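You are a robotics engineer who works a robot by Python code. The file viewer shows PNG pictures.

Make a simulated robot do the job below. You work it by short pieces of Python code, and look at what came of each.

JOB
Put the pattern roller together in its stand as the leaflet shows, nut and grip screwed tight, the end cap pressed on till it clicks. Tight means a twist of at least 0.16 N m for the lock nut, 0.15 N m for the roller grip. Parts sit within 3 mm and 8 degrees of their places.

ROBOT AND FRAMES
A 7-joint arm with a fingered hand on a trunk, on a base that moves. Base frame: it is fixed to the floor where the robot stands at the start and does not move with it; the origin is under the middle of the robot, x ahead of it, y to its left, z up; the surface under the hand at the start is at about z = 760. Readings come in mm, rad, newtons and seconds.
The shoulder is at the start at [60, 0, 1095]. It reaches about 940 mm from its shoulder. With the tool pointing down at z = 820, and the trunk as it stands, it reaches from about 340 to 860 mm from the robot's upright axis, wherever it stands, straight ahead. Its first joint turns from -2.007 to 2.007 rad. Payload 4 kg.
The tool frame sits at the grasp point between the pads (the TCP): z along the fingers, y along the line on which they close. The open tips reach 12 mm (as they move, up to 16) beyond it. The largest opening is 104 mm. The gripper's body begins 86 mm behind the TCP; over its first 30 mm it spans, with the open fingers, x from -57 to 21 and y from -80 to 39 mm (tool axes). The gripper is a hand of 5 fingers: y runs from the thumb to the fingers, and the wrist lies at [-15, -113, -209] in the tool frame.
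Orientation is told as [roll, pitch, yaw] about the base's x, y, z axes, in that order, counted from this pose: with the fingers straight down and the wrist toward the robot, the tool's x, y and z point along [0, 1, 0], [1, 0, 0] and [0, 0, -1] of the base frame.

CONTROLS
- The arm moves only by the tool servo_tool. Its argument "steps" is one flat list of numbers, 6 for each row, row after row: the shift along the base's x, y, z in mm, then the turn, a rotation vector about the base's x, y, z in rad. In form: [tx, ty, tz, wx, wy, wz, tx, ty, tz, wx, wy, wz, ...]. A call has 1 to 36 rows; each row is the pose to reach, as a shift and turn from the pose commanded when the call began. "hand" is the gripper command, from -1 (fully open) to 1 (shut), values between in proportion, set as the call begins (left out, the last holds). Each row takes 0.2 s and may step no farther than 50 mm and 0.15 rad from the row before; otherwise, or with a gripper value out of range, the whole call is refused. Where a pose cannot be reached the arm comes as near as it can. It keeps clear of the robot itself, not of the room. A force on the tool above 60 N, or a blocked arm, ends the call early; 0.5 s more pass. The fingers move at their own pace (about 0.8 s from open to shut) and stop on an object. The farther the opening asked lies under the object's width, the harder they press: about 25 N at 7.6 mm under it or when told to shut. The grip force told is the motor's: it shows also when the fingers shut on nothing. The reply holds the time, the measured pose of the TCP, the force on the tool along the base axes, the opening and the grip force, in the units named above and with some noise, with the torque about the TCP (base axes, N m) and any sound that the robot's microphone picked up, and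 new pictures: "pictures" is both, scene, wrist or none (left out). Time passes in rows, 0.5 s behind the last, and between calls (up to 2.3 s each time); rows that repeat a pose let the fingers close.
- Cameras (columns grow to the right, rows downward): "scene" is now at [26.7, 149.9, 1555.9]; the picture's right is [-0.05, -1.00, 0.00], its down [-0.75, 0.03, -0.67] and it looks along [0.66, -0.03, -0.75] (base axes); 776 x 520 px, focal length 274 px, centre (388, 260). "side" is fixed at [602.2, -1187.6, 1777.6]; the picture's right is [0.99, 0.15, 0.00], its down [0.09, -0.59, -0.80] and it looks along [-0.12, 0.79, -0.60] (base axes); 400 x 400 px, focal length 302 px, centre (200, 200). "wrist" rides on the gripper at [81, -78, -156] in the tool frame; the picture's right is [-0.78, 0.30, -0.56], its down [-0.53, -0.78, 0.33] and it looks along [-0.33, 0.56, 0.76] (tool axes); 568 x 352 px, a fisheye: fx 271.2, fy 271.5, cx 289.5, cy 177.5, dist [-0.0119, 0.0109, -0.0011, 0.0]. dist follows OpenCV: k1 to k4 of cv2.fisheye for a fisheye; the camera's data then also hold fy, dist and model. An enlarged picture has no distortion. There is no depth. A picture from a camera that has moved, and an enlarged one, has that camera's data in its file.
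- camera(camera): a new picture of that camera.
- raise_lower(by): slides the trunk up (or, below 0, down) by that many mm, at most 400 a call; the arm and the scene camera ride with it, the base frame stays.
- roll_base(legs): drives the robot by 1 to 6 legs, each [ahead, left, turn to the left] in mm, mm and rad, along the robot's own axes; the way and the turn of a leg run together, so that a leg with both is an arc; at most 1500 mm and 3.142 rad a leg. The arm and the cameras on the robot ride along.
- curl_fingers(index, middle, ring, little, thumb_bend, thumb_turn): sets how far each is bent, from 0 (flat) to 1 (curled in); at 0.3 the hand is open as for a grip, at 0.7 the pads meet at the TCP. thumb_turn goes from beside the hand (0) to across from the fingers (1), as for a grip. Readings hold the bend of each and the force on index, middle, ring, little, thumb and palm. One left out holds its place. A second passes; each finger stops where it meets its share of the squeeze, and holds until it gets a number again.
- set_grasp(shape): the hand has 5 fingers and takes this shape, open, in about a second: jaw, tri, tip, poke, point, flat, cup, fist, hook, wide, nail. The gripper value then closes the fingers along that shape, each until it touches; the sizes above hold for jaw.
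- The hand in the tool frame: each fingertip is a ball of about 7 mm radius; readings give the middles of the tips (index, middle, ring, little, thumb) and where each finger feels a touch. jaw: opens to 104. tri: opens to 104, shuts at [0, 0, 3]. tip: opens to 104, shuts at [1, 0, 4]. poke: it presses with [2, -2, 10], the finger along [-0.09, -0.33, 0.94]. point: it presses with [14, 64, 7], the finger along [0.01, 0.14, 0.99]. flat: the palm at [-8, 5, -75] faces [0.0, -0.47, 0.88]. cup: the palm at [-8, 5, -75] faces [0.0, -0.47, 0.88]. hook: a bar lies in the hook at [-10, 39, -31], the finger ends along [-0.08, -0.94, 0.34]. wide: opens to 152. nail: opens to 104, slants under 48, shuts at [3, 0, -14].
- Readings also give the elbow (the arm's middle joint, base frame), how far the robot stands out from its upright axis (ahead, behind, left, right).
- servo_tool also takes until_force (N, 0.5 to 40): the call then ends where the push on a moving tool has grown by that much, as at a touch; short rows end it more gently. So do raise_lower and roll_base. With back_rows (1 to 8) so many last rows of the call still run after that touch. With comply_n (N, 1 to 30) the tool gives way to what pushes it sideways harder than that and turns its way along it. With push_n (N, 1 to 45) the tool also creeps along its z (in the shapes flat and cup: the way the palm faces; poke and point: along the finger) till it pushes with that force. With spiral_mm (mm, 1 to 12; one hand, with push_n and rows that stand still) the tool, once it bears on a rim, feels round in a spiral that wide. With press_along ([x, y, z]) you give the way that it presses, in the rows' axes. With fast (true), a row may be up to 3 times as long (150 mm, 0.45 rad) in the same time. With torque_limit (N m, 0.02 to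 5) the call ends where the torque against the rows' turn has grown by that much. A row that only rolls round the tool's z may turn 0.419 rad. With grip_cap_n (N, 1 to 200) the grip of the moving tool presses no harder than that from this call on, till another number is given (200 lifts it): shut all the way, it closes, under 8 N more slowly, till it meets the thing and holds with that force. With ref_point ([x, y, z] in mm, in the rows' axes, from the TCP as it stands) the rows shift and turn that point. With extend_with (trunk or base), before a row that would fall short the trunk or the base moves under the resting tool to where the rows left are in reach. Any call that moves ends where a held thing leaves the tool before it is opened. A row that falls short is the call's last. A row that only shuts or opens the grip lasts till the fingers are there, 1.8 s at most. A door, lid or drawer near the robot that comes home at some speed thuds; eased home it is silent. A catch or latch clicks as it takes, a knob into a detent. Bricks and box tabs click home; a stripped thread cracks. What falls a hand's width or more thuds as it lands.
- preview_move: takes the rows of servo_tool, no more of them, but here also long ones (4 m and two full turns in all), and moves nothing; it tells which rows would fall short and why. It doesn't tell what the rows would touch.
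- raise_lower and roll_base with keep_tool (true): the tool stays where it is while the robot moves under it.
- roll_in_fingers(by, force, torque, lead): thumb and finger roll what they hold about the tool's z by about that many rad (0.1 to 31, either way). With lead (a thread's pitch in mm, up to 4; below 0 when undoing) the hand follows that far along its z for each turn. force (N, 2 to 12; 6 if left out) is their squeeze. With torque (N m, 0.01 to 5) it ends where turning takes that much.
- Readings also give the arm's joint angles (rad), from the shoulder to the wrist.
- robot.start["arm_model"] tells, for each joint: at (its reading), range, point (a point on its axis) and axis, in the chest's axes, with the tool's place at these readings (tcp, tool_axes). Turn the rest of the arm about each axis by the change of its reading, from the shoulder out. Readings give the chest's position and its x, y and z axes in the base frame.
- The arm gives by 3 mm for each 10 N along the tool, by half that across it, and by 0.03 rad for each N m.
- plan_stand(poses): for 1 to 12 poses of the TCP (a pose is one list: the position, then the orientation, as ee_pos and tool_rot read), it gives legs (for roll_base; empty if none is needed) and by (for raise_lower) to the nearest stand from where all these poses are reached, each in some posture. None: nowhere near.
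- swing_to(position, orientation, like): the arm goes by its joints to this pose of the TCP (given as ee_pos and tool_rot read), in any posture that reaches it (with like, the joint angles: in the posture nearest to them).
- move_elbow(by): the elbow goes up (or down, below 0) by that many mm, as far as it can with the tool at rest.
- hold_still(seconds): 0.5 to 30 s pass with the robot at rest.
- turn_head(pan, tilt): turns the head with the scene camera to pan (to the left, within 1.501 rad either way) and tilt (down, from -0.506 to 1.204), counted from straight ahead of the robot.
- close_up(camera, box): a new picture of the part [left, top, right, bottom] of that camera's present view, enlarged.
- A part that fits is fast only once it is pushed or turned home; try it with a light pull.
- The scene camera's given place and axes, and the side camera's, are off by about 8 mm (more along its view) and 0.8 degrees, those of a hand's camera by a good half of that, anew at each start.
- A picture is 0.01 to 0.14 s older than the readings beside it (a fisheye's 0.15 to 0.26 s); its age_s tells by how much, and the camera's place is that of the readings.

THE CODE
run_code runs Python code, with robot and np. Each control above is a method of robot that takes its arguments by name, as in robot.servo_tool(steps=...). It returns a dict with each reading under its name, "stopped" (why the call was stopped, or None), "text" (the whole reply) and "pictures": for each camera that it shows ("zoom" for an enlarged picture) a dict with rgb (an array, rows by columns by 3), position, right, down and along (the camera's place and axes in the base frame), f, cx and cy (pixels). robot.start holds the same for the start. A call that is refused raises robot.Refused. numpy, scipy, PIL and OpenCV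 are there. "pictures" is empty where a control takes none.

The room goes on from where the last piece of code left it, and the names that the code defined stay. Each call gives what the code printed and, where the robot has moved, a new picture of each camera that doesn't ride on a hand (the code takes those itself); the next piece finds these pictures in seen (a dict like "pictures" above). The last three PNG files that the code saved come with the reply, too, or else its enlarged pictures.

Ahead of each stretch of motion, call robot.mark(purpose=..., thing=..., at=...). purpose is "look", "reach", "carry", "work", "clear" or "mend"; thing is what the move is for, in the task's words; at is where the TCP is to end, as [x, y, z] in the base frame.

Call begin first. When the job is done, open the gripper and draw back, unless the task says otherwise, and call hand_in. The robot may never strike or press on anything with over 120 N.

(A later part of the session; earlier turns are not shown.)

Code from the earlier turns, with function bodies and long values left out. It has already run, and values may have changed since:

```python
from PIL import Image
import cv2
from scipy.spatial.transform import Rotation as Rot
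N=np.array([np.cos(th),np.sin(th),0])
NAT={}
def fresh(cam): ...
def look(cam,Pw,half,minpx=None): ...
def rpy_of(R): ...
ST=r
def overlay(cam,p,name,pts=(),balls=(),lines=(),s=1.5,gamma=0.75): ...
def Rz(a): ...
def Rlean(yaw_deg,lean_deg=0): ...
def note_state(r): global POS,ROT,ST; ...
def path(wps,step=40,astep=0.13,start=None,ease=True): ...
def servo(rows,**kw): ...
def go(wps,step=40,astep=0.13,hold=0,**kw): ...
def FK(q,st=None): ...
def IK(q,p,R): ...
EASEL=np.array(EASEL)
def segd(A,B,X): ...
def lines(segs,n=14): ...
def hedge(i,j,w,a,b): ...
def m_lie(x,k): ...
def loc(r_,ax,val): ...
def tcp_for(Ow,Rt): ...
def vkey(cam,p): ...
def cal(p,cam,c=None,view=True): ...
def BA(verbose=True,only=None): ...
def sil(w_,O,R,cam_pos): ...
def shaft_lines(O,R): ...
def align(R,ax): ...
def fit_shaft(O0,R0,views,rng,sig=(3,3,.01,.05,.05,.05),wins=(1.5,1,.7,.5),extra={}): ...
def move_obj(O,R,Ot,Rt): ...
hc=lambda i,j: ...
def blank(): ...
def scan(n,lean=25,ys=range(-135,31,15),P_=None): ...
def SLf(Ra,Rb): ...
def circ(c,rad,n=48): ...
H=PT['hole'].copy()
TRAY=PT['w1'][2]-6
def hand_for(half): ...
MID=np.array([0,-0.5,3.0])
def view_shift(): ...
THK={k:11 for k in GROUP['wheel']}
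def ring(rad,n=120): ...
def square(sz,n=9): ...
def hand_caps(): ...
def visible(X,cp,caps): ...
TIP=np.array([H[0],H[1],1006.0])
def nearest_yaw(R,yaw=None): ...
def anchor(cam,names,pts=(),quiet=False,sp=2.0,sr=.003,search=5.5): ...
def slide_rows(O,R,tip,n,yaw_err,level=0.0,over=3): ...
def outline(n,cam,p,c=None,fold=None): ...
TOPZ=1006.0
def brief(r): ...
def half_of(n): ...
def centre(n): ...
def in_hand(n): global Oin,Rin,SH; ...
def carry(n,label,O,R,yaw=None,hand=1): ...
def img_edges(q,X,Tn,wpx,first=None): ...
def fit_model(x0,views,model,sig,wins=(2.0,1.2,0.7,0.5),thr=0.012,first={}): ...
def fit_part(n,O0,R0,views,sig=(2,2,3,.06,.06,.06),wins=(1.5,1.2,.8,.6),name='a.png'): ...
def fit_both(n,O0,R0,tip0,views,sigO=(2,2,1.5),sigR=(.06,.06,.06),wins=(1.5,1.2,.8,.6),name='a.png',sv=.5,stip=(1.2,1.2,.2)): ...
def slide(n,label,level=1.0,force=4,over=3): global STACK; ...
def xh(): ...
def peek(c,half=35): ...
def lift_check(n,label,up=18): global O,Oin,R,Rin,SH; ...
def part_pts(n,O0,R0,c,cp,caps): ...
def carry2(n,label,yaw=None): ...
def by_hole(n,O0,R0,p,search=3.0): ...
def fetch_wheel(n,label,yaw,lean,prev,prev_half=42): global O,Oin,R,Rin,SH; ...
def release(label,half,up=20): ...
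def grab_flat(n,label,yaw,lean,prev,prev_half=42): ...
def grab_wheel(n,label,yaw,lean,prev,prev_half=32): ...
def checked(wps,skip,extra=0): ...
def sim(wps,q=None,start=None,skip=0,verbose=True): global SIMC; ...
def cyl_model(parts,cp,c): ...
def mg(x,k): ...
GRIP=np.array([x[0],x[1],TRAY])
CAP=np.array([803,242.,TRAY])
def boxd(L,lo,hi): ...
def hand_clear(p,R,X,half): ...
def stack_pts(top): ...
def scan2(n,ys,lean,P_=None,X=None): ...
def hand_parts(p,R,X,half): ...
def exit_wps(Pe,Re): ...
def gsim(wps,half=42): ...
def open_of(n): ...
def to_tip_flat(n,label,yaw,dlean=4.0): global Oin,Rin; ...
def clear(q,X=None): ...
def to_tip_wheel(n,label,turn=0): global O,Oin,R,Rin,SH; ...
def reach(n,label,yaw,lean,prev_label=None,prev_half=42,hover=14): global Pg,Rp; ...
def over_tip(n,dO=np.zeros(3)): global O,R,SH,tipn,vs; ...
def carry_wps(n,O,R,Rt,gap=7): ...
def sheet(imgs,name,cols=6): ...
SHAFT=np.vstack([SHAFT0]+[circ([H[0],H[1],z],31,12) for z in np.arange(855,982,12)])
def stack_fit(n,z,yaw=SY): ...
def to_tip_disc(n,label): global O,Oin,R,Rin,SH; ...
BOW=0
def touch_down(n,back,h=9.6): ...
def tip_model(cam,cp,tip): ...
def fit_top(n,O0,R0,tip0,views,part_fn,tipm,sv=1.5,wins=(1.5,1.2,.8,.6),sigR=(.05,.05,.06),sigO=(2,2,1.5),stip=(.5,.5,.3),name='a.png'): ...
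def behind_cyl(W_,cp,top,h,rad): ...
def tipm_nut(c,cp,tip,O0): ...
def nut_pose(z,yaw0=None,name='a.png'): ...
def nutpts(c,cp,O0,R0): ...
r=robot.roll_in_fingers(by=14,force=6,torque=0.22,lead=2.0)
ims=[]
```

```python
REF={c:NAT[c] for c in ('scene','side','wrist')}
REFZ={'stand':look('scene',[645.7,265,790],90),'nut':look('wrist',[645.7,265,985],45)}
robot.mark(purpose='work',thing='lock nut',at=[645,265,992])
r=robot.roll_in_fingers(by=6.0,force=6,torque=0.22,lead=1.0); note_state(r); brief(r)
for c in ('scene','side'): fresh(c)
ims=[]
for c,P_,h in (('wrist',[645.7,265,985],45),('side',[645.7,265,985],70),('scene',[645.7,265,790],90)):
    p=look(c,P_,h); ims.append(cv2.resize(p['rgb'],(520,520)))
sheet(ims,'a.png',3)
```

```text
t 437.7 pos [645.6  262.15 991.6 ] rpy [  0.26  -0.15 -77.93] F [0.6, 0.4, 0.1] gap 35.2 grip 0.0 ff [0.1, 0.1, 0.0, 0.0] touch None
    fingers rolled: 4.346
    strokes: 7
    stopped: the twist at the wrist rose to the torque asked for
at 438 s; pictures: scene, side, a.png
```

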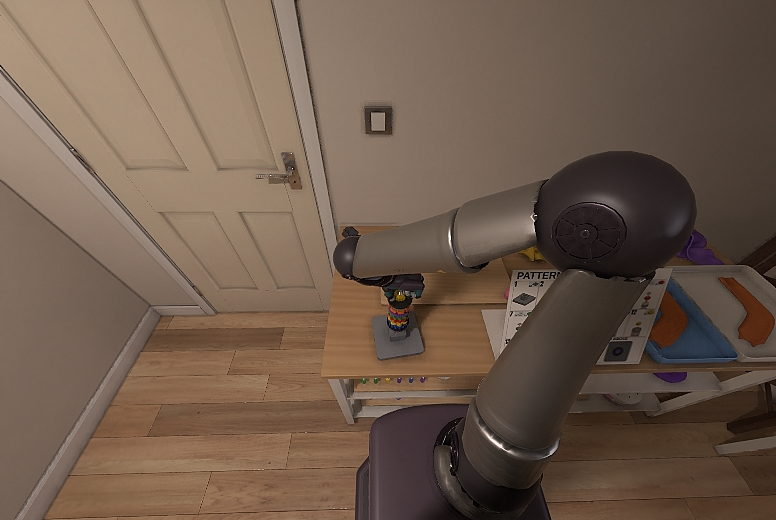

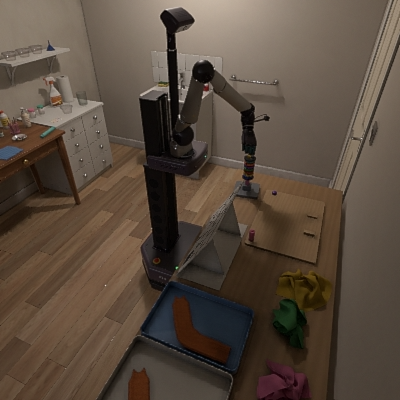

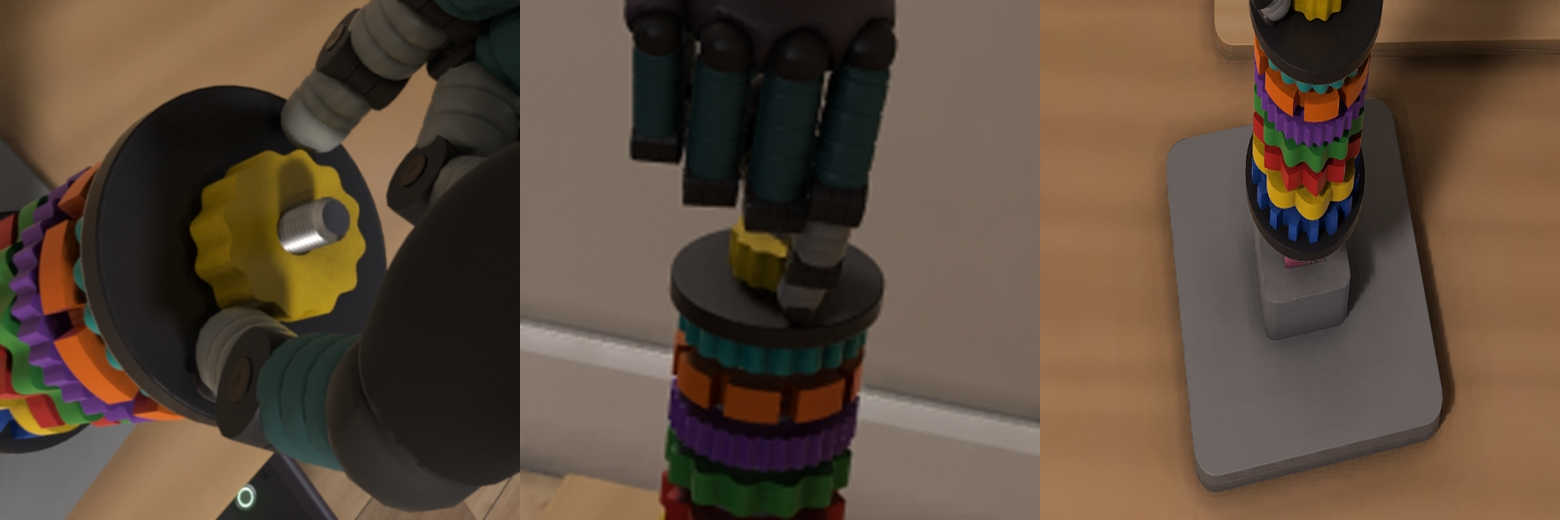

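```python
print(ST['text'])
a=REFZ['stand']['rgb']; b=look('scene',[645.7,265,790],90)['rgb']
print(a.shape,b.shape)
b=cv2.resize(b,a.shape[1::-1])
mix=np.dstack([a.mean(2),b.mean(2),b.mean(2)]).astype(np.uint8)
Image.fromarray(cv2.resize(np.clip(mix*1.6,0,255).astype(np.uint8),(700,700))).save('a.png')
ims=[]
for c,P_,h in (('side',[679,-147,805],60),('side',[803,242,778],45),('scene',[803,242,778],45)):
    p=look(c,P_,h); ims.append(cv2.resize(p['rgb'],(520,520)))
sheet(ims,'b.png',3)
```

```text
time: 437.7
ee_pos: [645.0, 260.7, 992.8]
tool_rot: [0.004, -0.003, -1.36]
force: [0.6, 0.4, 0.1]
mean force: [0.02, -0.12, -0.03]
moment: [0.0, 0.01, -0.01]
finger_gap: 35.2
grip_force: 0.0
shape: tip
bend: [0.57, 0.93, 0.95, 0.96, 0.56, 1.0]
finger forces: [0.1, 0.1, 0.0, 0.1, 0.0, 0.0]
fingertips: [[0.3, 24.0, 3.4], [-8.2, -3.9, -46.8], [-25.2, -6.9, -54.6], [-36.5, -9.6, -62.1], [0.5, -25.6, 4.0]]
joint angles: [0.155, 0.351, 0.885, 2.063, 2.192, -1.272, -0.794]
elbow: [395.3, 198.5, 1419.8]
trunk travel left (down, up): [-675.0, 315.0]
robot x, y, heading: [229.6, 257.4, -0.239]
stands out: [443.0, 276.0, 276.0, 276.0]
chest position: [228.4, 259.6, 1094.7]
chest axes: [[0.9715, -0.237, -0.001], [0.237, 0.9715, -0.001], [0.0012, 0.0007, 1.0]]
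head pan, tilt: [-0.047, 0.841]
fingers rolled: 4.346
strokes: 7
stopped: the twist at the wrist rose to the torque asked for
(520, 776, 3) (520, 776, 3)
at 438 s; pictures: a.png, b.png
```

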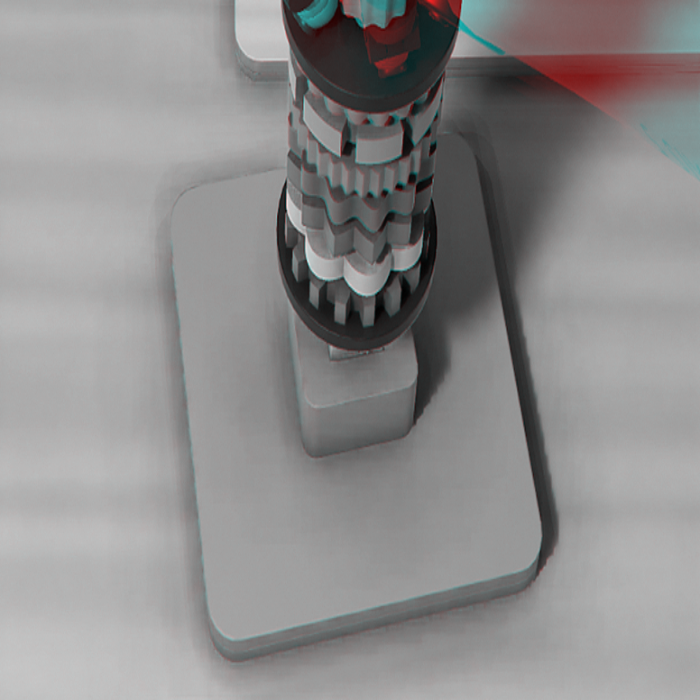

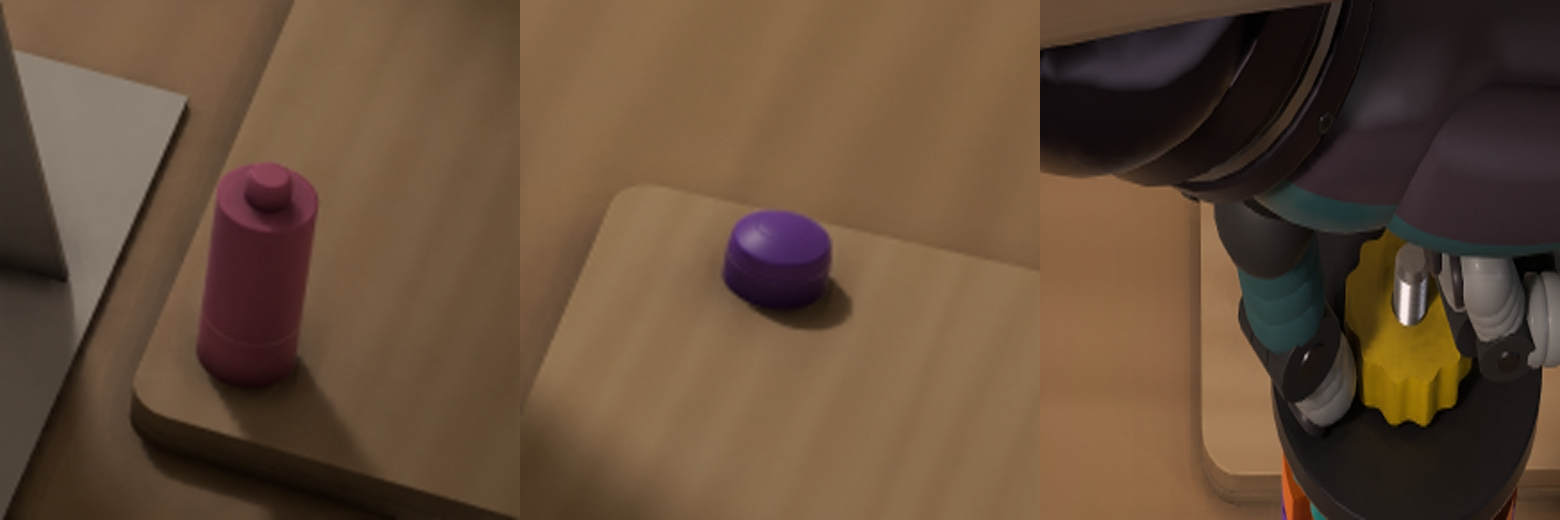

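```python
print(GRIP,CAP,TIP,TRAY,BOW,TOPZ,MID,EASEL.min(0),EASEL.max(0),SHAFT.min(0),SHAFT.max(0))
PG=np.array([679,-147,TRAY+56-11])
for y in range(-80,-200,-15):
    q=np.array(ST['joint angles']); p0,R0=FK(q)[:2]; R=Rlean(y,0); p=PG-R@MID
    for rw in path([(p,R)],start=(p0,R0),step=30,astep=.1,ease=False): q,e=IK(q,p0+rw[:3],Rot.from_rotvec(rw[3:]).as_matrix()@R0)
    print(y,'%.3f'%e,{k:round(float(v)) for k,v in clear(q).items()},q.round(2))
print([j['range'] for j in robot.start['arm_model']['joints']] if 'joints' in robot.start['arm_model'] else robot.start['arm_model'])
```

```text
[ 678.9  -147.01  771.17] [803.   242.   771.17] [ 645.7   265.03 1006.  ] 771.1734080572736 0 1006.0 [ 0.  -0.5  3. ] [ 371.06 -431.38  754.18] [ 628.17    7.77 1026.28] [614.7  234.03 810.  ] [ 676.7   296.03 1002.  ]
-80 0.000 {'fore': -34, 'wrist': -25, 'palm': 32, 'cam': 104, 'fing': 43, 'upper': 267} [ 0.7   0.9   0.36  1.7   1.51 -0.63 -1.09]
-95 0.000 {'fore': -12, 'wrist': 3, 'palm': 39, 'cam': 131, 'fing': 56, 'upper': 254} [ 0.65  0.94  0.37  1.62  1.69 -0.81 -1.02]
-110 0.000 {'fore': 9, 'wrist': 31, 'palm': 39, 'cam': 151, 'fing': 50, 'upper': 238} [ 0.61  0.98  0.38  1.52  1.85 -0.98 -0.93]
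-125 0.000 {'fore': 25, 'wrist': 57, 'palm': 34, 'cam': 166, 'fing': 37, 'upper': 219} [ 0.58  1.04  0.37  1.4   2.   -1.13 -0.84]
-140 0.000 {'fore': 37, 'wrist': 74, 'palm': 29, 'cam': 173, 'fing': 22, 'upper': 198} [ 0.55  1.09  0.37  1.26  2.14 -1.29 -0.75]
-155 0.000 {'fore': 44, 'wrist': 84, 'palm': 26, 'cam': 174, 'fing': 7, 'upper': 176} [ 0.54  1.16  0.35  1.11  2.28 -1.43 -0.64]
-170 0.000 {'fore': 45, 'wrist': 93, 'palm': 25, 'cam': 167, 'fing': -7, 'upper': 154} [ 0.54  1.22  0.34  0.97  2.41 -1.56 -0.51]
-185 0.000 {'fore': 42, 'wrist': 99, 'palm': 27, 'cam': 154, 'fing': -15, 'upper': 133} [ 0.54  1.28  0.33  0.83  2.53 -1.68 -0.37]
{'at': [-0.46181, 0.03944, -0.4098, 2.11569, -0.0576, 0.3447, 0.10524], 'range': [[-1.95477, 1.95477], [-0.31416, 2.70526], [-2.56563, 2.56563], [0.03491, 2.6529], [-2.86234, 2.86234], [-2.00713, 2.00713], [-3.00197, 3.00197]], 'point': [[59.2, -0.7, -99.8], [59.1, -0.8, 0.2], [62.8, 1.0, 105.1], [71.2, 5.1, 349.9], [164.8, 9.1, 288.5], [363.7, 17.5, 158.0], [405.9, 17.5, 102.2]], 'axis': [[0.0008, 0.0007, -1.0], [-0.4455, 0.8953, 0.0003], [0.0345, 0.0169, 0.9993], [-0.0522, 0.9985, -0.0151], [0.8356, 0.0354, -0.5482], [-0.0835, 0.9945, -0.0631], [0.603, 0.0, -0.7978]], 'slides': [False, False, False, False, False, False, False], 'tcp': [477.5, 32.6, -51.0], 'tool_axes': [[0.0002, 1.0, 0.0002], [1.0, -0.0002, 0.0014], [0.0014, 0.0002, -1.0]]}
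at 438 s; pictures: none, as the robot has not moved
```

```python
Rp=Rlean(-130,0); Pg=np.array([GRIP[0],GRIP[1],TRAY+56-11])-Rp@MID
def grip_wps(hover=32):
    Pe=Pg+[0,0,hover]; S_=SLf(ROT,Rp); d=Pe-POS; d[2]=0; L=np.linalg.norm(d); u=d/L
    at=lambda s,z,b=0:np.r_[(POS+u*s+b*N)[:2],z]
    return [(at(0,1012),ROT),(at(10,1032),S_(0.02)),(at(80,1036,25),S_(0.25)),(at(0.62*L,975,55),S_(0.8)),(at(0.93*L,905,25),Rp),(Pe,Rp)]
wps=grip_wps(); q=sim(wps,skip=5); print(q.round(2),Pg)
rows=checked(wps,5)
q=np.array(ST['joint angles'])
for rw in rows:
    q,e=IK(q,POS+rw[:3],Rot.from_rotvec(rw[3:]).as_matrix()@ROT); print((POS+rw[:3]).round(),{k:round(float(v)) for k,v in clear(q).items()})
```

```text
16 rows; easel [49, 54, 32, 163, 22, 233] shaft {'fore': 188, 'wrist': 92, 'cam': 168, 'upper': 268, 'palm': 146, 'fing': 91} ik err 0.000
[ 0.58  0.99  0.4   1.37  2.07 -1.22 -0.85] [ 678.57 -147.39  819.17]
16 rows; easel [49, 54, 32, 163, 22, 233] shaft {'fore': 188, 'wrist': 92, 'cam': 168, 'upper': 268, 'palm': 146, 'fing': 91} ik err 0.000
[ 646.  262. 1010.] {'fore': 385, 'wrist': 305, 'palm': 234, 'cam': 390, 'fing': 201, 'upper': 355}
[ 649.  241. 1034.] {'fore': 382, 'wrist': 295, 'palm': 221, 'cam': 378, 'fing': 183, 'upper': 355}
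[ 664.  207. 1036.] {'fore': 357, 'wrist': 267, 'palm': 192, 'cam': 350, 'fing': 152, 'upper': 355}
[ 677.  173. 1036.] {'fore': 333, 'wrist': 240, 'palm': 164, 'cam': 323, 'fing': 122, 'upper': 355}
[ 688.  138. 1032.] {'fore': 306, 'wrist': 212, 'palm': 136, 'cam': 296, 'fing': 92, 'upper': 355}
[ 699.  104. 1022.] {'fore': 279, 'wrist': 185, 'palm': 108, 'cam': 271, 'fing': 66, 'upper': 354}
[ 708.   71. 1010.] {'fore': 252, 'wrist': 158, 'palm': 82, 'cam': 248, 'fing': 45, 'upper': 343}
[715.  38. 995.] {'fore': 225, 'wrist': 133, 'palm': 59, 'cam': 229, 'fing': 30, 'upper': 330}
[719.   5. 980.] {'fore': 199, 'wrist': 109, 'palm': 41, 'cam': 212, 'fing': 22, 'upper': 316}
[718. -29. 965.] {'fore': 174, 'wrist': 88, 'palm': 32, 'cam': 199, 'fing': 24, 'upper': 303}
[715. -62. 950.] {'fore': 150, 'wrist': 72, 'palm': 34, 'cam': 191, 'fing': 27, 'upper': 289}
[709. -94. 932.] {'fore': 127, 'wrist': 63, 'palm': 39, 'cam': 186, 'fing': 33, 'upper': 274}
[ 702. -122.  909.] {'fore': 102, 'wrist': 60, 'palm': 46, 'cam': 182, 'fing': 41, 'upper': 258}
[ 690. -139.  879.] {'fore': 74, 'wrist': 55, 'palm': 53, 'cam': 172, 'fing': 39, 'upper': 244}
[ 682. -145.  859.] {'fore': 57, 'wrist': 55, 'palm': 44, 'cam': 165, 'fing': 38, 'upper': 236}
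[ 679. -147.  851.] {'fore': 49, 'wrist': 54, 'palm': 40, 'cam': 163, 'fing': 37, 'upper': 233}
at 438 s; pictures: scene, side
```

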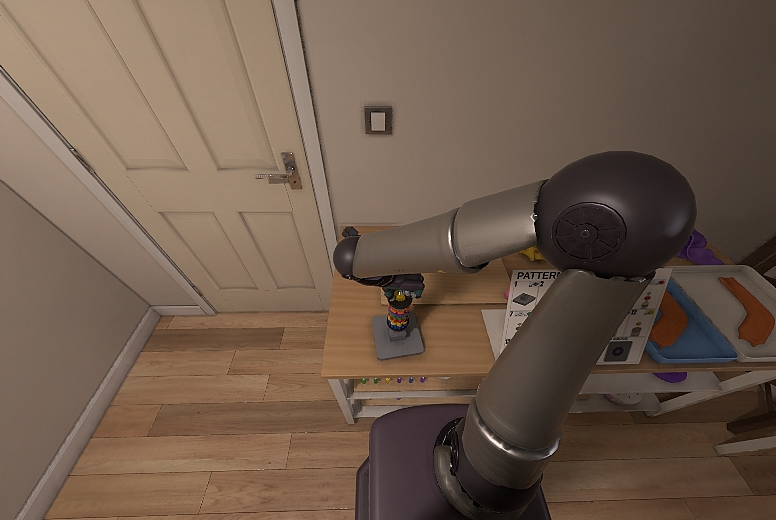

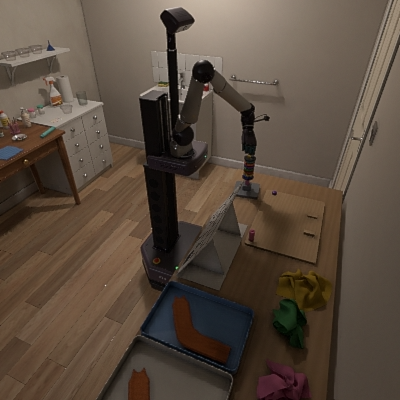

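```python
robot.mark(purpose='clear',thing='lock nut',at=(POS+[0,0,30]).round().tolist())
servo([[0,0,8,0,0,0],[0,0,30,0,0,0]],hand=hand_for(32))
def grip_wps(hover=32):
    Pe=Pg+[0,0,hover]; S_=SLf(ROT,Rp); d=Pe-POS; d[2]=0; L=np.linalg.norm(d); u=d/L
    at=lambda s,z,b=0:np.r_[(POS+u*s+b*N)[:2],z]
    return [(at(14,1032,4),S_(0.02)),(at(80,1030,32),S_(0.25)),(at(0.62*L,965,70),S_(0.8)),(at(0.93*L,900,28),Rp),(Pe,Rp)]
rows=checked(grip_wps(),5)
robot.mark(purpose='reach',thing='roller grip',at=Pg.round().tolist())
r=servo(rows)
print({k:round(float(v)) for k,v in clear(r['joint angles']).items()},r['joint angles'])
for c in ('scene','side'): fresh(c)
ims=[]
for c,h in (('wrist',55),('side',70)):
    p=look(c,[679,-147,815],h); ims.append(overlay(c,p,None,pts=np.vstack([circ([GRIP[0],GRIP[1],TRAY+z],rr,24) for z,rr in ((0,13),(56,13),(63,5.5))]),s=1.0))
sheet(ims,'a.png',2)
```

```text
t 438.7 pos [ 644.94  261.6  1021.09] rpy [  0.27  -0.14 -77.85] F [0.5, 0.2, 0.8] gap 48.9 grip 0.0 ff [0.0, 0.1, 0.1, 0.0] touch None
15 rows; easel [49, 54, 40, 163, 37, 233] shaft {'fore': 182, 'wrist': 104, 'cam': 179, 'upper': 268, 'palm': 154, 'fing': 119} ik err 0.000
t 442.9 pos [ 678.54 -149.44  852.44] rpy [   0.06    0.11 -129.9 ] F [-0.2, -0.5, 0.2] gap 48.9 grip 0.0 ff [0.0, 0.1, 0.0, 0.1] touch None
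{'fore': 51, 'wrist': 53, 'palm': 41, 'cam': 162, 'fing': 39, 'upper': 235} [0.588, 0.986, 0.4, 1.374, 2.072, -1.223, -0.846]
at 443 s; pictures: scene, side, a.png
```

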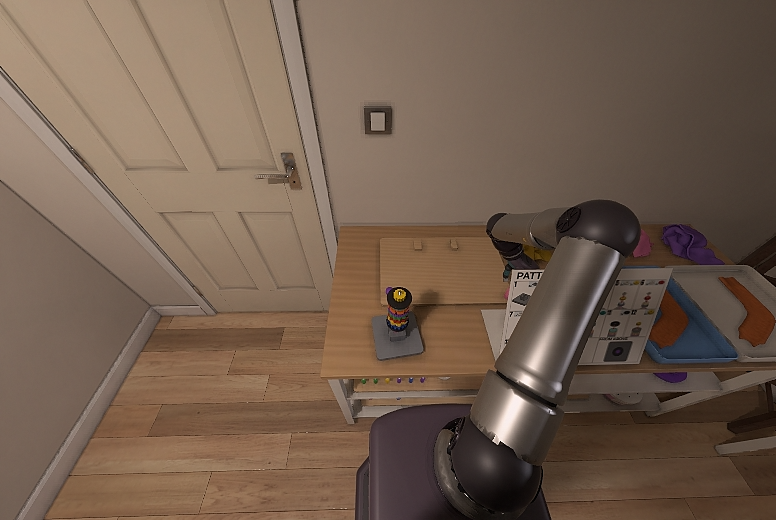

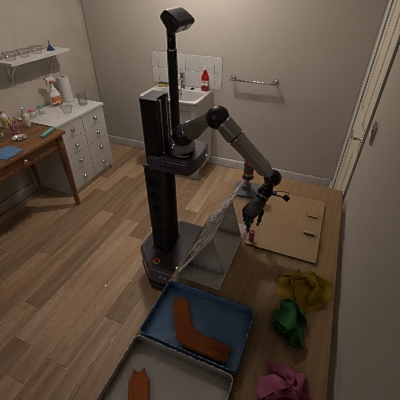

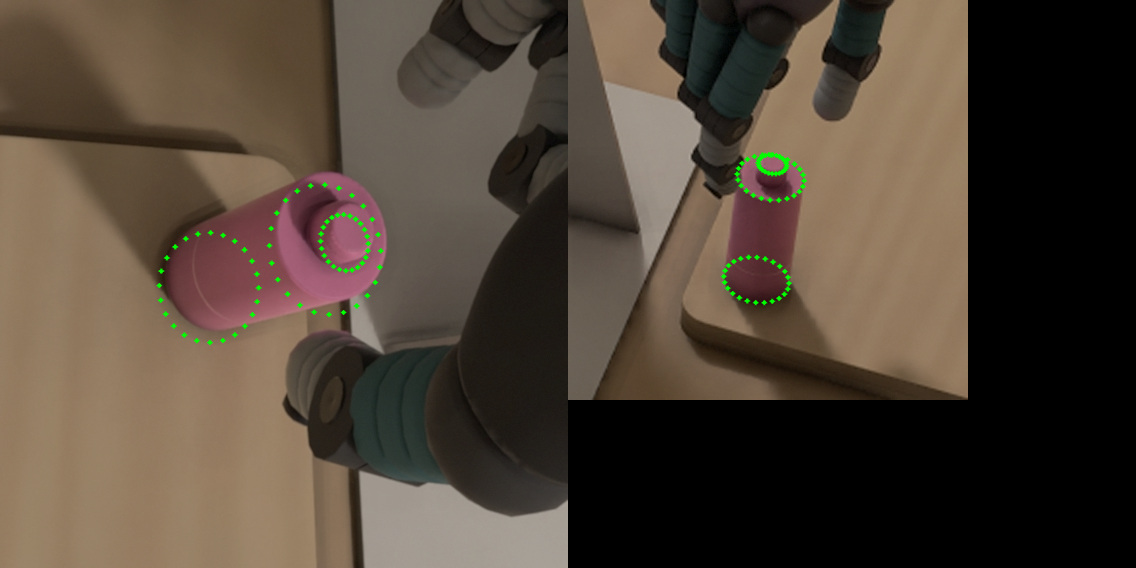

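```python
def cyl_edges(cp,c,r_,z0,z1,top=True,bot=True,n=14,nr=48):
    d=cp-c; s=np.array([-d[1],d[0],0]); s/=np.linalg.norm(s)
    X,Tn=lines([(k*r_*s+[0,0,z0+1.5],k*r_*s+[0,0,z1-1.5]) for k in (1,-1)],n)
    A,B=ring(r_,nr); face=(A[:,:2]@d[:2])>0
    if top: X=np.r_[X,A+[0,0,z1]];Tn=np.r_[Tn,B]
    if bot: X=np.r_[X,A[face]+[0,0,z0]];Tn=np.r_[Tn,B[face]]
    return X,Tn
pw=look('wrist',[679,-147,805],45); ps=look('side',[679,-147,805],50)
views=[('wrist',pw,'w'),('side',ps,'s')]
cps={'w':cal(pw,'wrist')['position'],'s':cal(ps,'side')['position']}
def gm(x,k):
    c=np.array([x[0],x[1],TRAY+x[2]])+(x[7:10] if k=='s' else 0)
    X,Tn=cyl_edges(cps[k],GRIP,x[3],0,x[4])
    A,B=ring(x[5],24); return np.r_[X,A+[0,0,x[4]+x[6]]]+c,np.r_[Tn,B]
x0=np.array([677.5,-150,0,12.6,56,5.3,7,0.5,3,0])
x,sd,info=fit_model(x0,views,gm,[4,4,0.7,1,2,1,1.5,2.5,2.5,2],wins=(2.5,1.5,0.9,0.6),thr=0.008)
print(x,sd,info)
sheet([overlay(c,p,None,pts=gm(x,k)[0],s=700/p['rgb'].shape[0]) for c,p,k in views],'a.png',2)
print(ST['fingertips'])
```

```text
[ 676.96 -149.24    0.38   13.03   56.02    4.79    8.02    1.95    2.52   -1.11] [0.25 0.03 0.47 0.03 0.13 0.04 0.09 0.33 1.59 1.26] inliers 166 of 248
[[0.0, 31.5, 3.8], [-8.2, -3.9, -46.8], [-25.2, -6.9, -54.6], [-36.5, -9.6, -62.1], [0.0, -32.4, 2.7]]
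at 443 s; pictures: a.png
```

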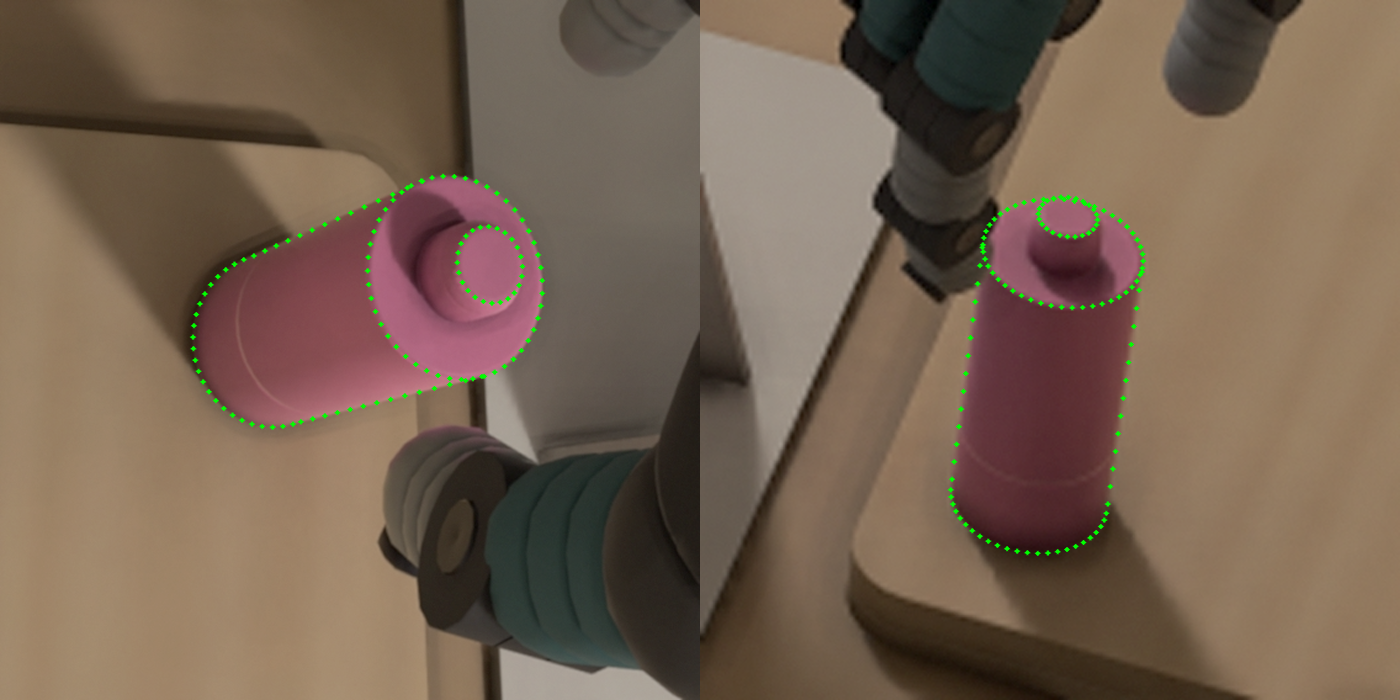

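```python
GB=np.array([x[0],x[1],TRAY+x[2]])
Pg=GB+[0,0,46]-Rp@MID
robot.mark(purpose='reach',thing='roller grip',at=Pg.round().tolist())
r=go([(Pg+[0,0,14],Rp),(Pg,Rp)],step=16,hand=hand_for(26))
print(Pg-POS,{k:round(float(v)) for k,v in clear(r['joint angles']).items()})
pw=look('wrist',GB+[0,0,36],45); views=[('wrist',pw,'w')]; cps['w']=cal(pw,'wrist')['position']
x1,sd,info=fit_model(x,views,gm,[2,2,1.0,.05,.1,.1,.1,.1,.1,.1],wins=(1.5,0.9,0.6),thr=0.008)
print(x1[:3],info,'in tool',(np.array([x1[0],x1[1],TRAY+x1[2]+46])-POS)@ROT,ST['fingertips'])
sheet([overlay(c,p,None,pts=gm(x1,k)[0],s=700/p['rgb'].shape[0]) for c,p,k in views],'a.png',2)
```

```text
t 444.2 pos [ 676.55 -149.24  821.05] rpy [   0.12    0.11 -130.01] F [-0.3, 0.3, -0.1] gap 36.7 grip 0.1 ff [0.0, 0.1, 0.0, 0.0] touch None
[ 0.08 -0.38 -0.5 ] {'fore': 31, 'wrist': 61, 'palm': 32, 'cam': 167, 'fing': 33, 'upper': 216}
[ 676.63 -149.46   -1.22] inliers 91 of 124 in tool [0.19 0.14 5.1 ] [[0.5, 24.4, 3.5], [-8.2, -3.9, -46.8], [-25.2, -6.9, -54.6], [-35.5, -7.3, -61.8], [0.2, -26.5, 2.7]]
at 444 s; pictures: scene, side, a.png
```

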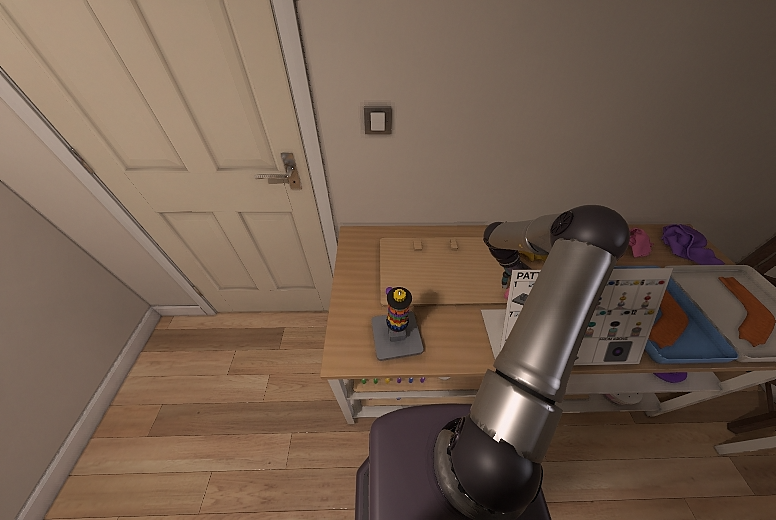

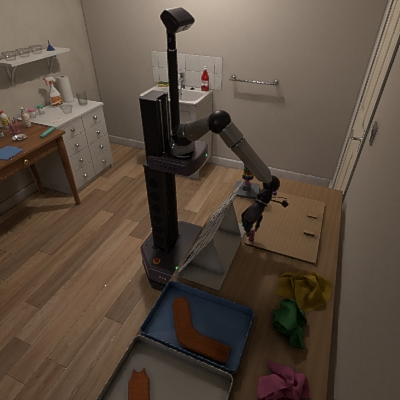

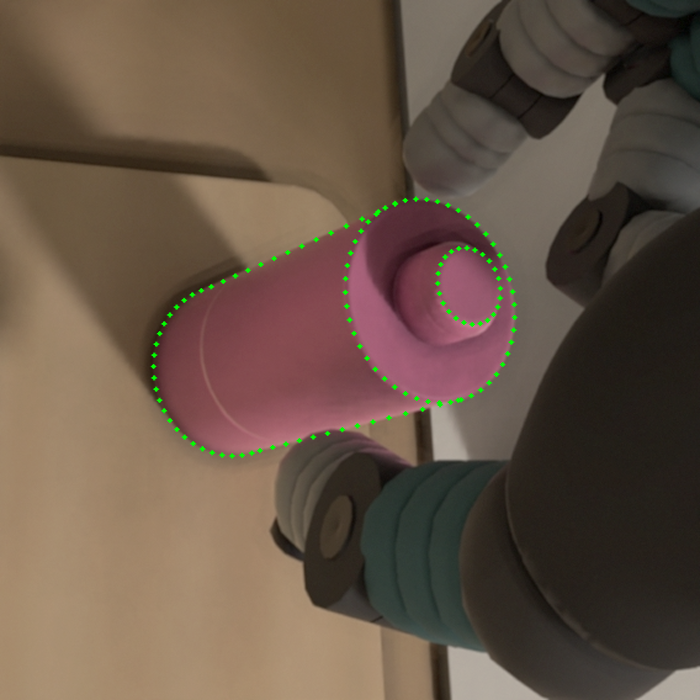

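```python
d=ROT@np.array([0,0.8,2.0])
r=servo([np.r_[d,0,0,0]]*7,hand=1,grip_cap_n=7.5)
print(ST['fingertips'])
def grip_model(cp,O0,R0,top=True):
    """edges of the grip in its own frame; origin at the middle of its lower face"""
    cl=(cp-O0)@R0
    X,Tn=cyl_edges(cl,np.zeros(3),13.03,0,56,n=24)
    A,B=ring(4.8,20); X=np.r_[X,A+[0,0,64]];Tn=np.r_[Tn,B]
    ok=visible(X@R0.T+O0,cp,hand_caps()); return X[ok],Tn[ok]
def fit_grip(O0,R0,cams=('wrist',),name='a.png',wins=(2,1.2,.8,.6),sigO=2,sigR=.05):
    for c in cams:
        if c!='wrist': fresh(c)
    views=[(c,look(c,O0+R0[:,2]*30,45),c) for c in cams]
    sg={k:grip_model(cal(p,c)['position'],O0,R0) for c,p,k in views}; piv=np.array([0,0,46.])
    def model(x,k):
        R=Rot.from_rotvec([x[3],x[4],0]).as_matrix()@R0; X,Tn=sg[k]
        return (X-piv)@R.T+O0+R0@piv+x[:3]+(x[5:8] if k!='wrist' else 0),Tn@R.T
    x,sd,info=fit_model(np.zeros(8),views,model,[sigO]*3+[sigR]*2+[2]*3,wins=wins,thr=0.008)
    R=Rot.from_rotvec([x[3],x[4],0]).as_matrix()@R0; O=O0+R0@piv+x[:3]-R@piv
    print('base',O,'tilt',np.degrees(R[:2,2]),'sd',np.degrees(sd[3:5]),info,'in tool: base',(O-POS)@ROT,'pinch',(O+R@piv-POS)@ROT,'view',x[5:])
    if name: sheet([overlay(c,p,None,pts=model(x,k)[0],s=650/p['rgb'].shape[0]) for c,p,k in views],name,3)
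    return O,R
O,R=fit_grip(np.array([x1[0],x1[1],TRAY+x1[2]]),np.eye(3),('wrist','side'))
```

```text
t 446.2 pos [ 677.33 -147.    818.95] rpy [   0.16    0.22 -129.94] F [0.1, 0.5, 0.3] gap 22.4 grip 7.2 ff [6.1, 0.0, 6.0, 0.1] touch [[0.9, 14.5, 4.3], None, None, None, [0.1, -11.6, 2.7]]
[[0.3, 18.2, 3.9], [-7.7, -4.4, -57.0], [-25.4, -6.1, -64.0], [-37.0, -6.8, -70.1], [-0.2, -17.8, 2.4]]
base [ 677.75 -147.98  772.74] tilt [-1.79 -0.94] sd [0.05 0.09] inliers 138 of 219 in tool: base [ 0.82  0.67 46.21] pinch [0.33 1.99 0.23] view [ 0.57 -0.39 -1.13]
at 446 s; pictures: scene, side, a.png
```

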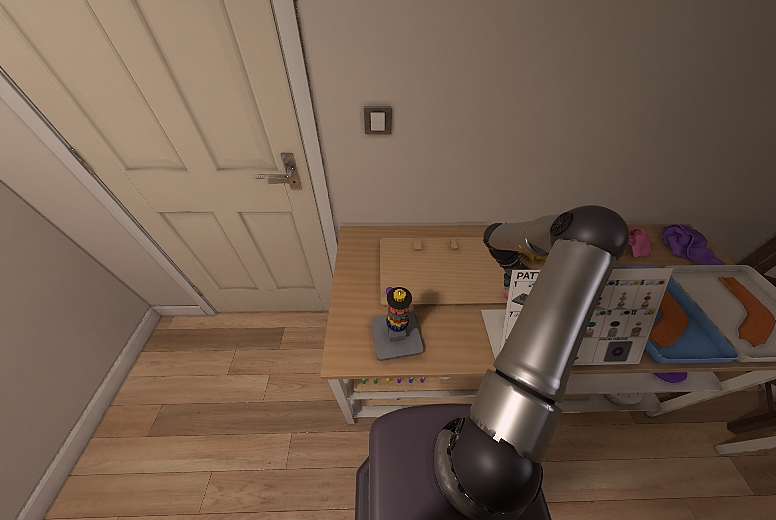

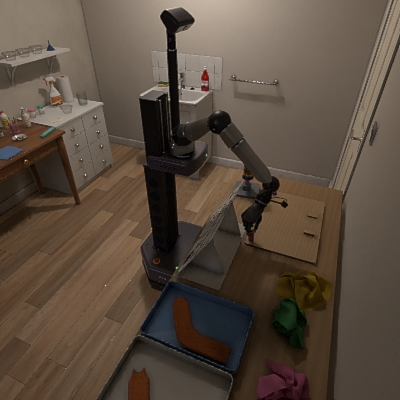

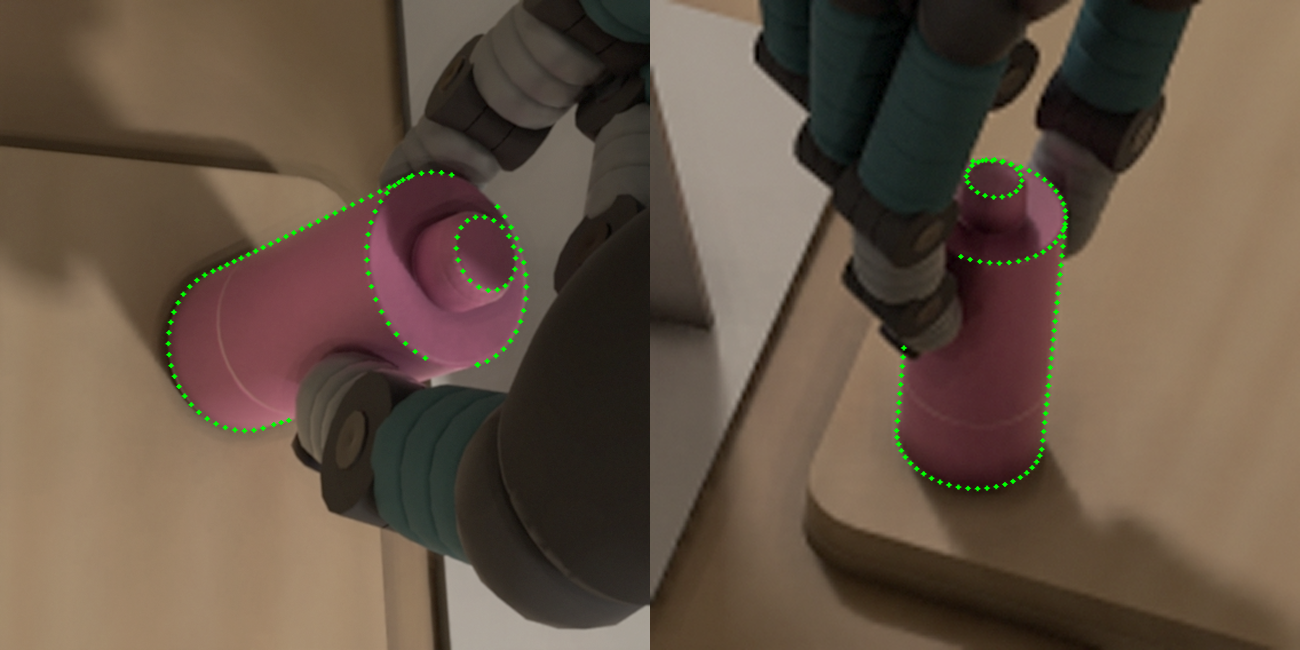

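```python
Rt=Rz(np.radians(55))@align(R,[0,0,1.])
pt,Rtt=move_obj(O,R,TIP+[0,0,9],Rt); print(pt,np.degrees(rpy_of(Rtt)))
S_=SLf(ROT,Rtt); d=pt-POS; d[2]=0; L=np.linalg.norm(d); u=d/L
at=lambda s,z,b=0:np.r_[(POS+u*s+b*N)[:2],z]
wps=[(at(0,POS[2]+12),ROT),(at(0.07*L,POS[2]+80,30),S_(0.0)),(at(0.4*L,990,70),S_(0.2)),(at(L-100,pt[2]+8,36),S_(0.75)),(at(L-30,pt[2]+13,8),S_(0.97)),(pt,Rtt)]
rows=checked(wps,-5)
q=np.array(ST['joint angles'])
for rw in rows:
    q,e=IK(q,POS+rw[:3],Rot.from_rotvec(rw[3:]).as_matrix()@ROT)
print(q.round(2))
for y in (-100,-130,-160,-190):
    for k in range(3): q,e=IK(q,pt-[0,0,22],Rlean(y+10*(2-k),0))
    print(y,q.round(2),e)
print((POS+rows[:,:3]).round())
```

```text
[ 644.86  266.88 1061.18] [ -0.61  -1.65 -74.93]
16 rows; easel [41, 57, 36, 163, 34, 227] shaft {'fore': 214, 'wrist': 142, 'palm': 160, 'cam': 213, 'fing': 94, 'upper': 267} ik err 0.000
[ 0.22  0.19  0.96  1.98  2.31 -1.36 -1.02]
-100 [ 0.11  0.38  0.87  1.86  2.39 -1.56 -0.63] 4.140143194987176e-05
-130 [ 0.06  0.49  0.77  1.69  2.59 -1.73 -0.27] 1.3598808307989666e-05
-160 [ 0.08  0.54  0.67  1.59  2.83 -1.78  0.08] 8.242466577143412e-06
-190 [ 0.44  0.74  1.1   1.56  2.86 -1.77  0.68] 0.001793057823116272
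[[ 678. -147.  838.]
 [ 691. -138.  873.]
 [ 706. -122.  905.]
 [ 716.  -96.  931.]
 [ 724.  -65.  953.]
 [ 730.  -32.  972.]
 [ 732.    2.  991.]
 [ 729.   34. 1011.]
 [ 721.   66. 1032.]
 [ 710.   98. 1050.]
 [ 697.  132. 1064.]
 [ 684.  167. 1070.]
 [ 668.  203. 1073.]
 [ 654.  238. 1074.]
 [ 647.  259. 1066.]
 [ 645.  267. 1061.]]
at 446 s; pictures: scene, side
```

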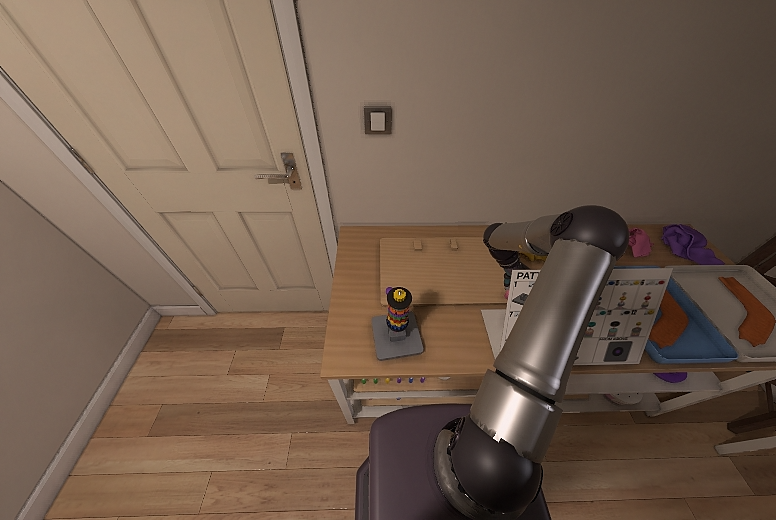

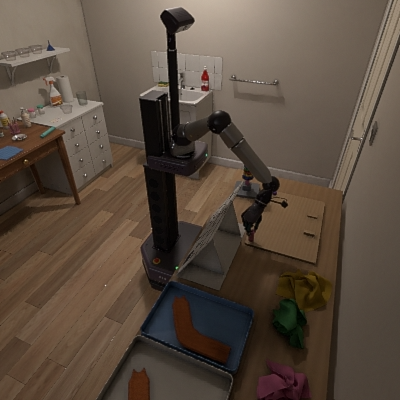

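```python
FREE={c:look(c,[645.7,265,985],50) for c in ('scene','side')}
Rt=Rz(np.radians(63))@align(R,[0,0,1.])
pt,Rtt=move_obj(O,R,TIP+[0,0,9],Rt)
S_=SLf(ROT,Rtt); d=pt-POS; d[2]=0; L=np.linalg.norm(d); u=d/L
wps=[(at(0,POS[2]+12),ROT),(at(0.07*L,POS[2]+80,30),S_(0.0)),(at(0.4*L,990,70),S_(0.2)),(at(L-100,pt[2]+8,36),S_(0.75)),(at(L-30,pt[2]+13,8),S_(0.97)),(pt,Rtt)]
rows=checked(wps,-5)
Ol=(O-POS)@ROT; Rl=ROT.T@R
robot.mark(purpose='carry',thing='roller grip',at=pt.round().tolist())
r=servo(rows,grip_cap_n=10)
print(ST['fingertips'],ST['joint angles'])
O,R=fit_grip(POS+ROT@Ol,ROT@Rl,('wrist','side','scene'))
sheet([overlay(c,FREE[c],None,pts=np.vstack([circ([H[0],H[1],z],rr,24) for z,rr in ((979.5,32),(991.5,15),(1006,3.8))]),s=600/FREE[c]['rgb'].shape[0]) for c in FREE],'b.png',2)
```

```text
17 rows; easel [40, 56, 35, 163, 34, 226] shaft {'fore': 212, 'wrist': 142, 'palm': 157, 'cam': 211, 'fing': 89, 'upper': 267} ik err 0.000
t 450.3 pos [ 644.1   267.31 1060.07] rpy [ -0.81  -1.74 -67.04] F [-0.1, 0.6, -0.3] gap 22.0 grip 10.3 ff [8.8, 0.0, 8.8, 0.0] touch [[-0.5, 14.0, 3.8], None, None, None, [0.3, -11.8, 3.0]]
[[-0.1, 17.7, 4.1], [-8.0, -2.1, -59.3], [-25.4, -5.3, -65.5], [-36.6, -4.8, -70.1], [-0.2, -17.8, 2.4]] [0.281, 0.12, 0.981, 2.032, 2.313, -1.246, -1.154]
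base [ 644.67  265.29 1013.88] tilt [ 0.6  -0.07] sd [0.06 0.05] inliers 203 of 260 in tool: base [ 0.39  0.69 46.22] pinch [0.17 2.33 0.25] view [0.57 0.94 1.66]
at 450 s; pictures: scene, side, a.png, b.png
```

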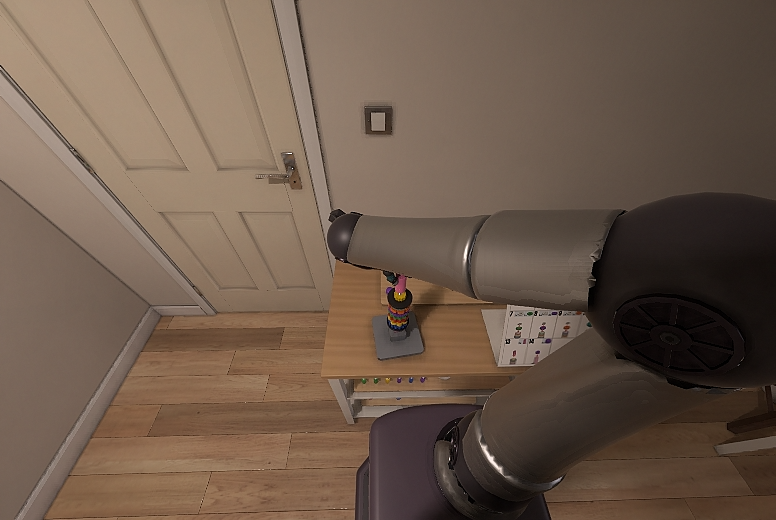

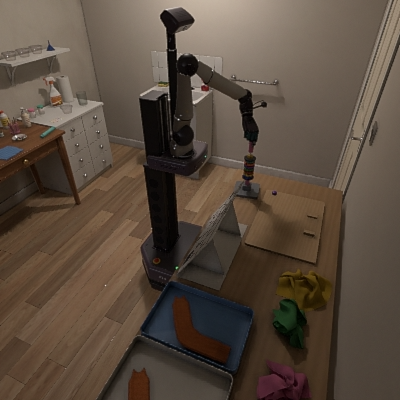

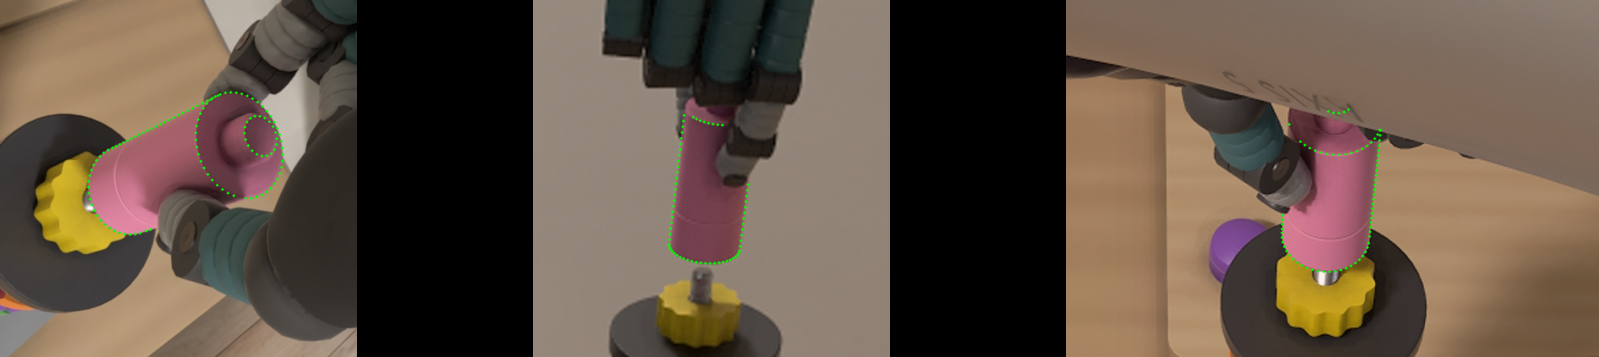

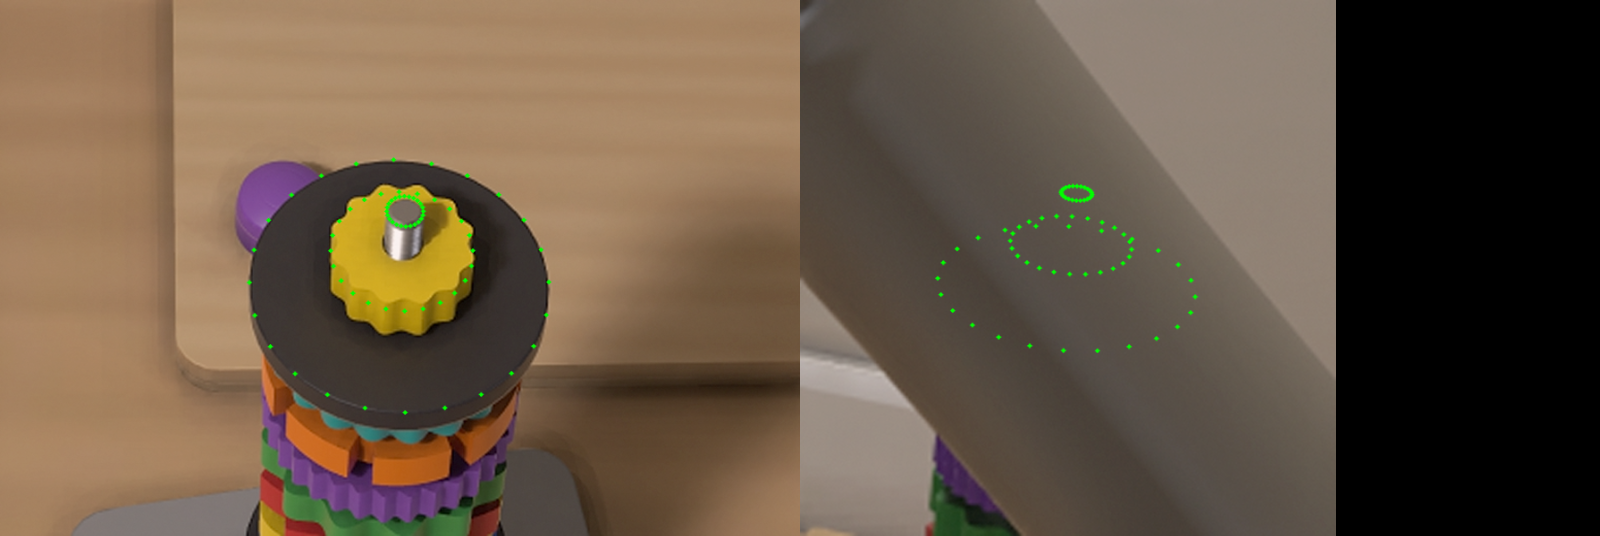

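```python
print(THK)
pz={c:look(c,[645.7,265,996],30) for c in ('side','scene','wrist')}
ims=[overlay(c,p,None,pts=np.vstack([circ([H[0],H[1],z],rr,24) for z,rr in ((979.5,32),(979.5,15.5),(991.5,15.5),(1006,3.8))])+(np.array([0.57,0.94,1.66])*-1 if c=='wrist' else 0),s=650/p['rgb'].shape[0],gamma=0.6) for c,p in pz.items()]
ims=[im[:,(im.shape[1]-650)//2:(im.shape[1]+650)//2] for im in ims]
sheet(ims,'a.png',3)
ims=[overlay(c,p,None,s=650/p['rgb'].shape[0],gamma=0.5) for c,p in pz.items()]
ims=[im[:,(im.shape[1]-650)//2:(im.shape[1]+650)//2] for im in ims]
sheet(ims,'b.png',3)
```

```text
{'yel': 11, 'red': 11, 'org': 11, 'teal': 11, 'blue': 11, 'pur': 11, 'grn': 11, 'blk1': 7, 'blk2': 7, 'w1': 6, 'w2': 6, 'w3': 6, 'w4': 6, 'w5': 6, 'w6': 6, 'nut': 12}
at 450 s; pictures: a.png, b.png
```

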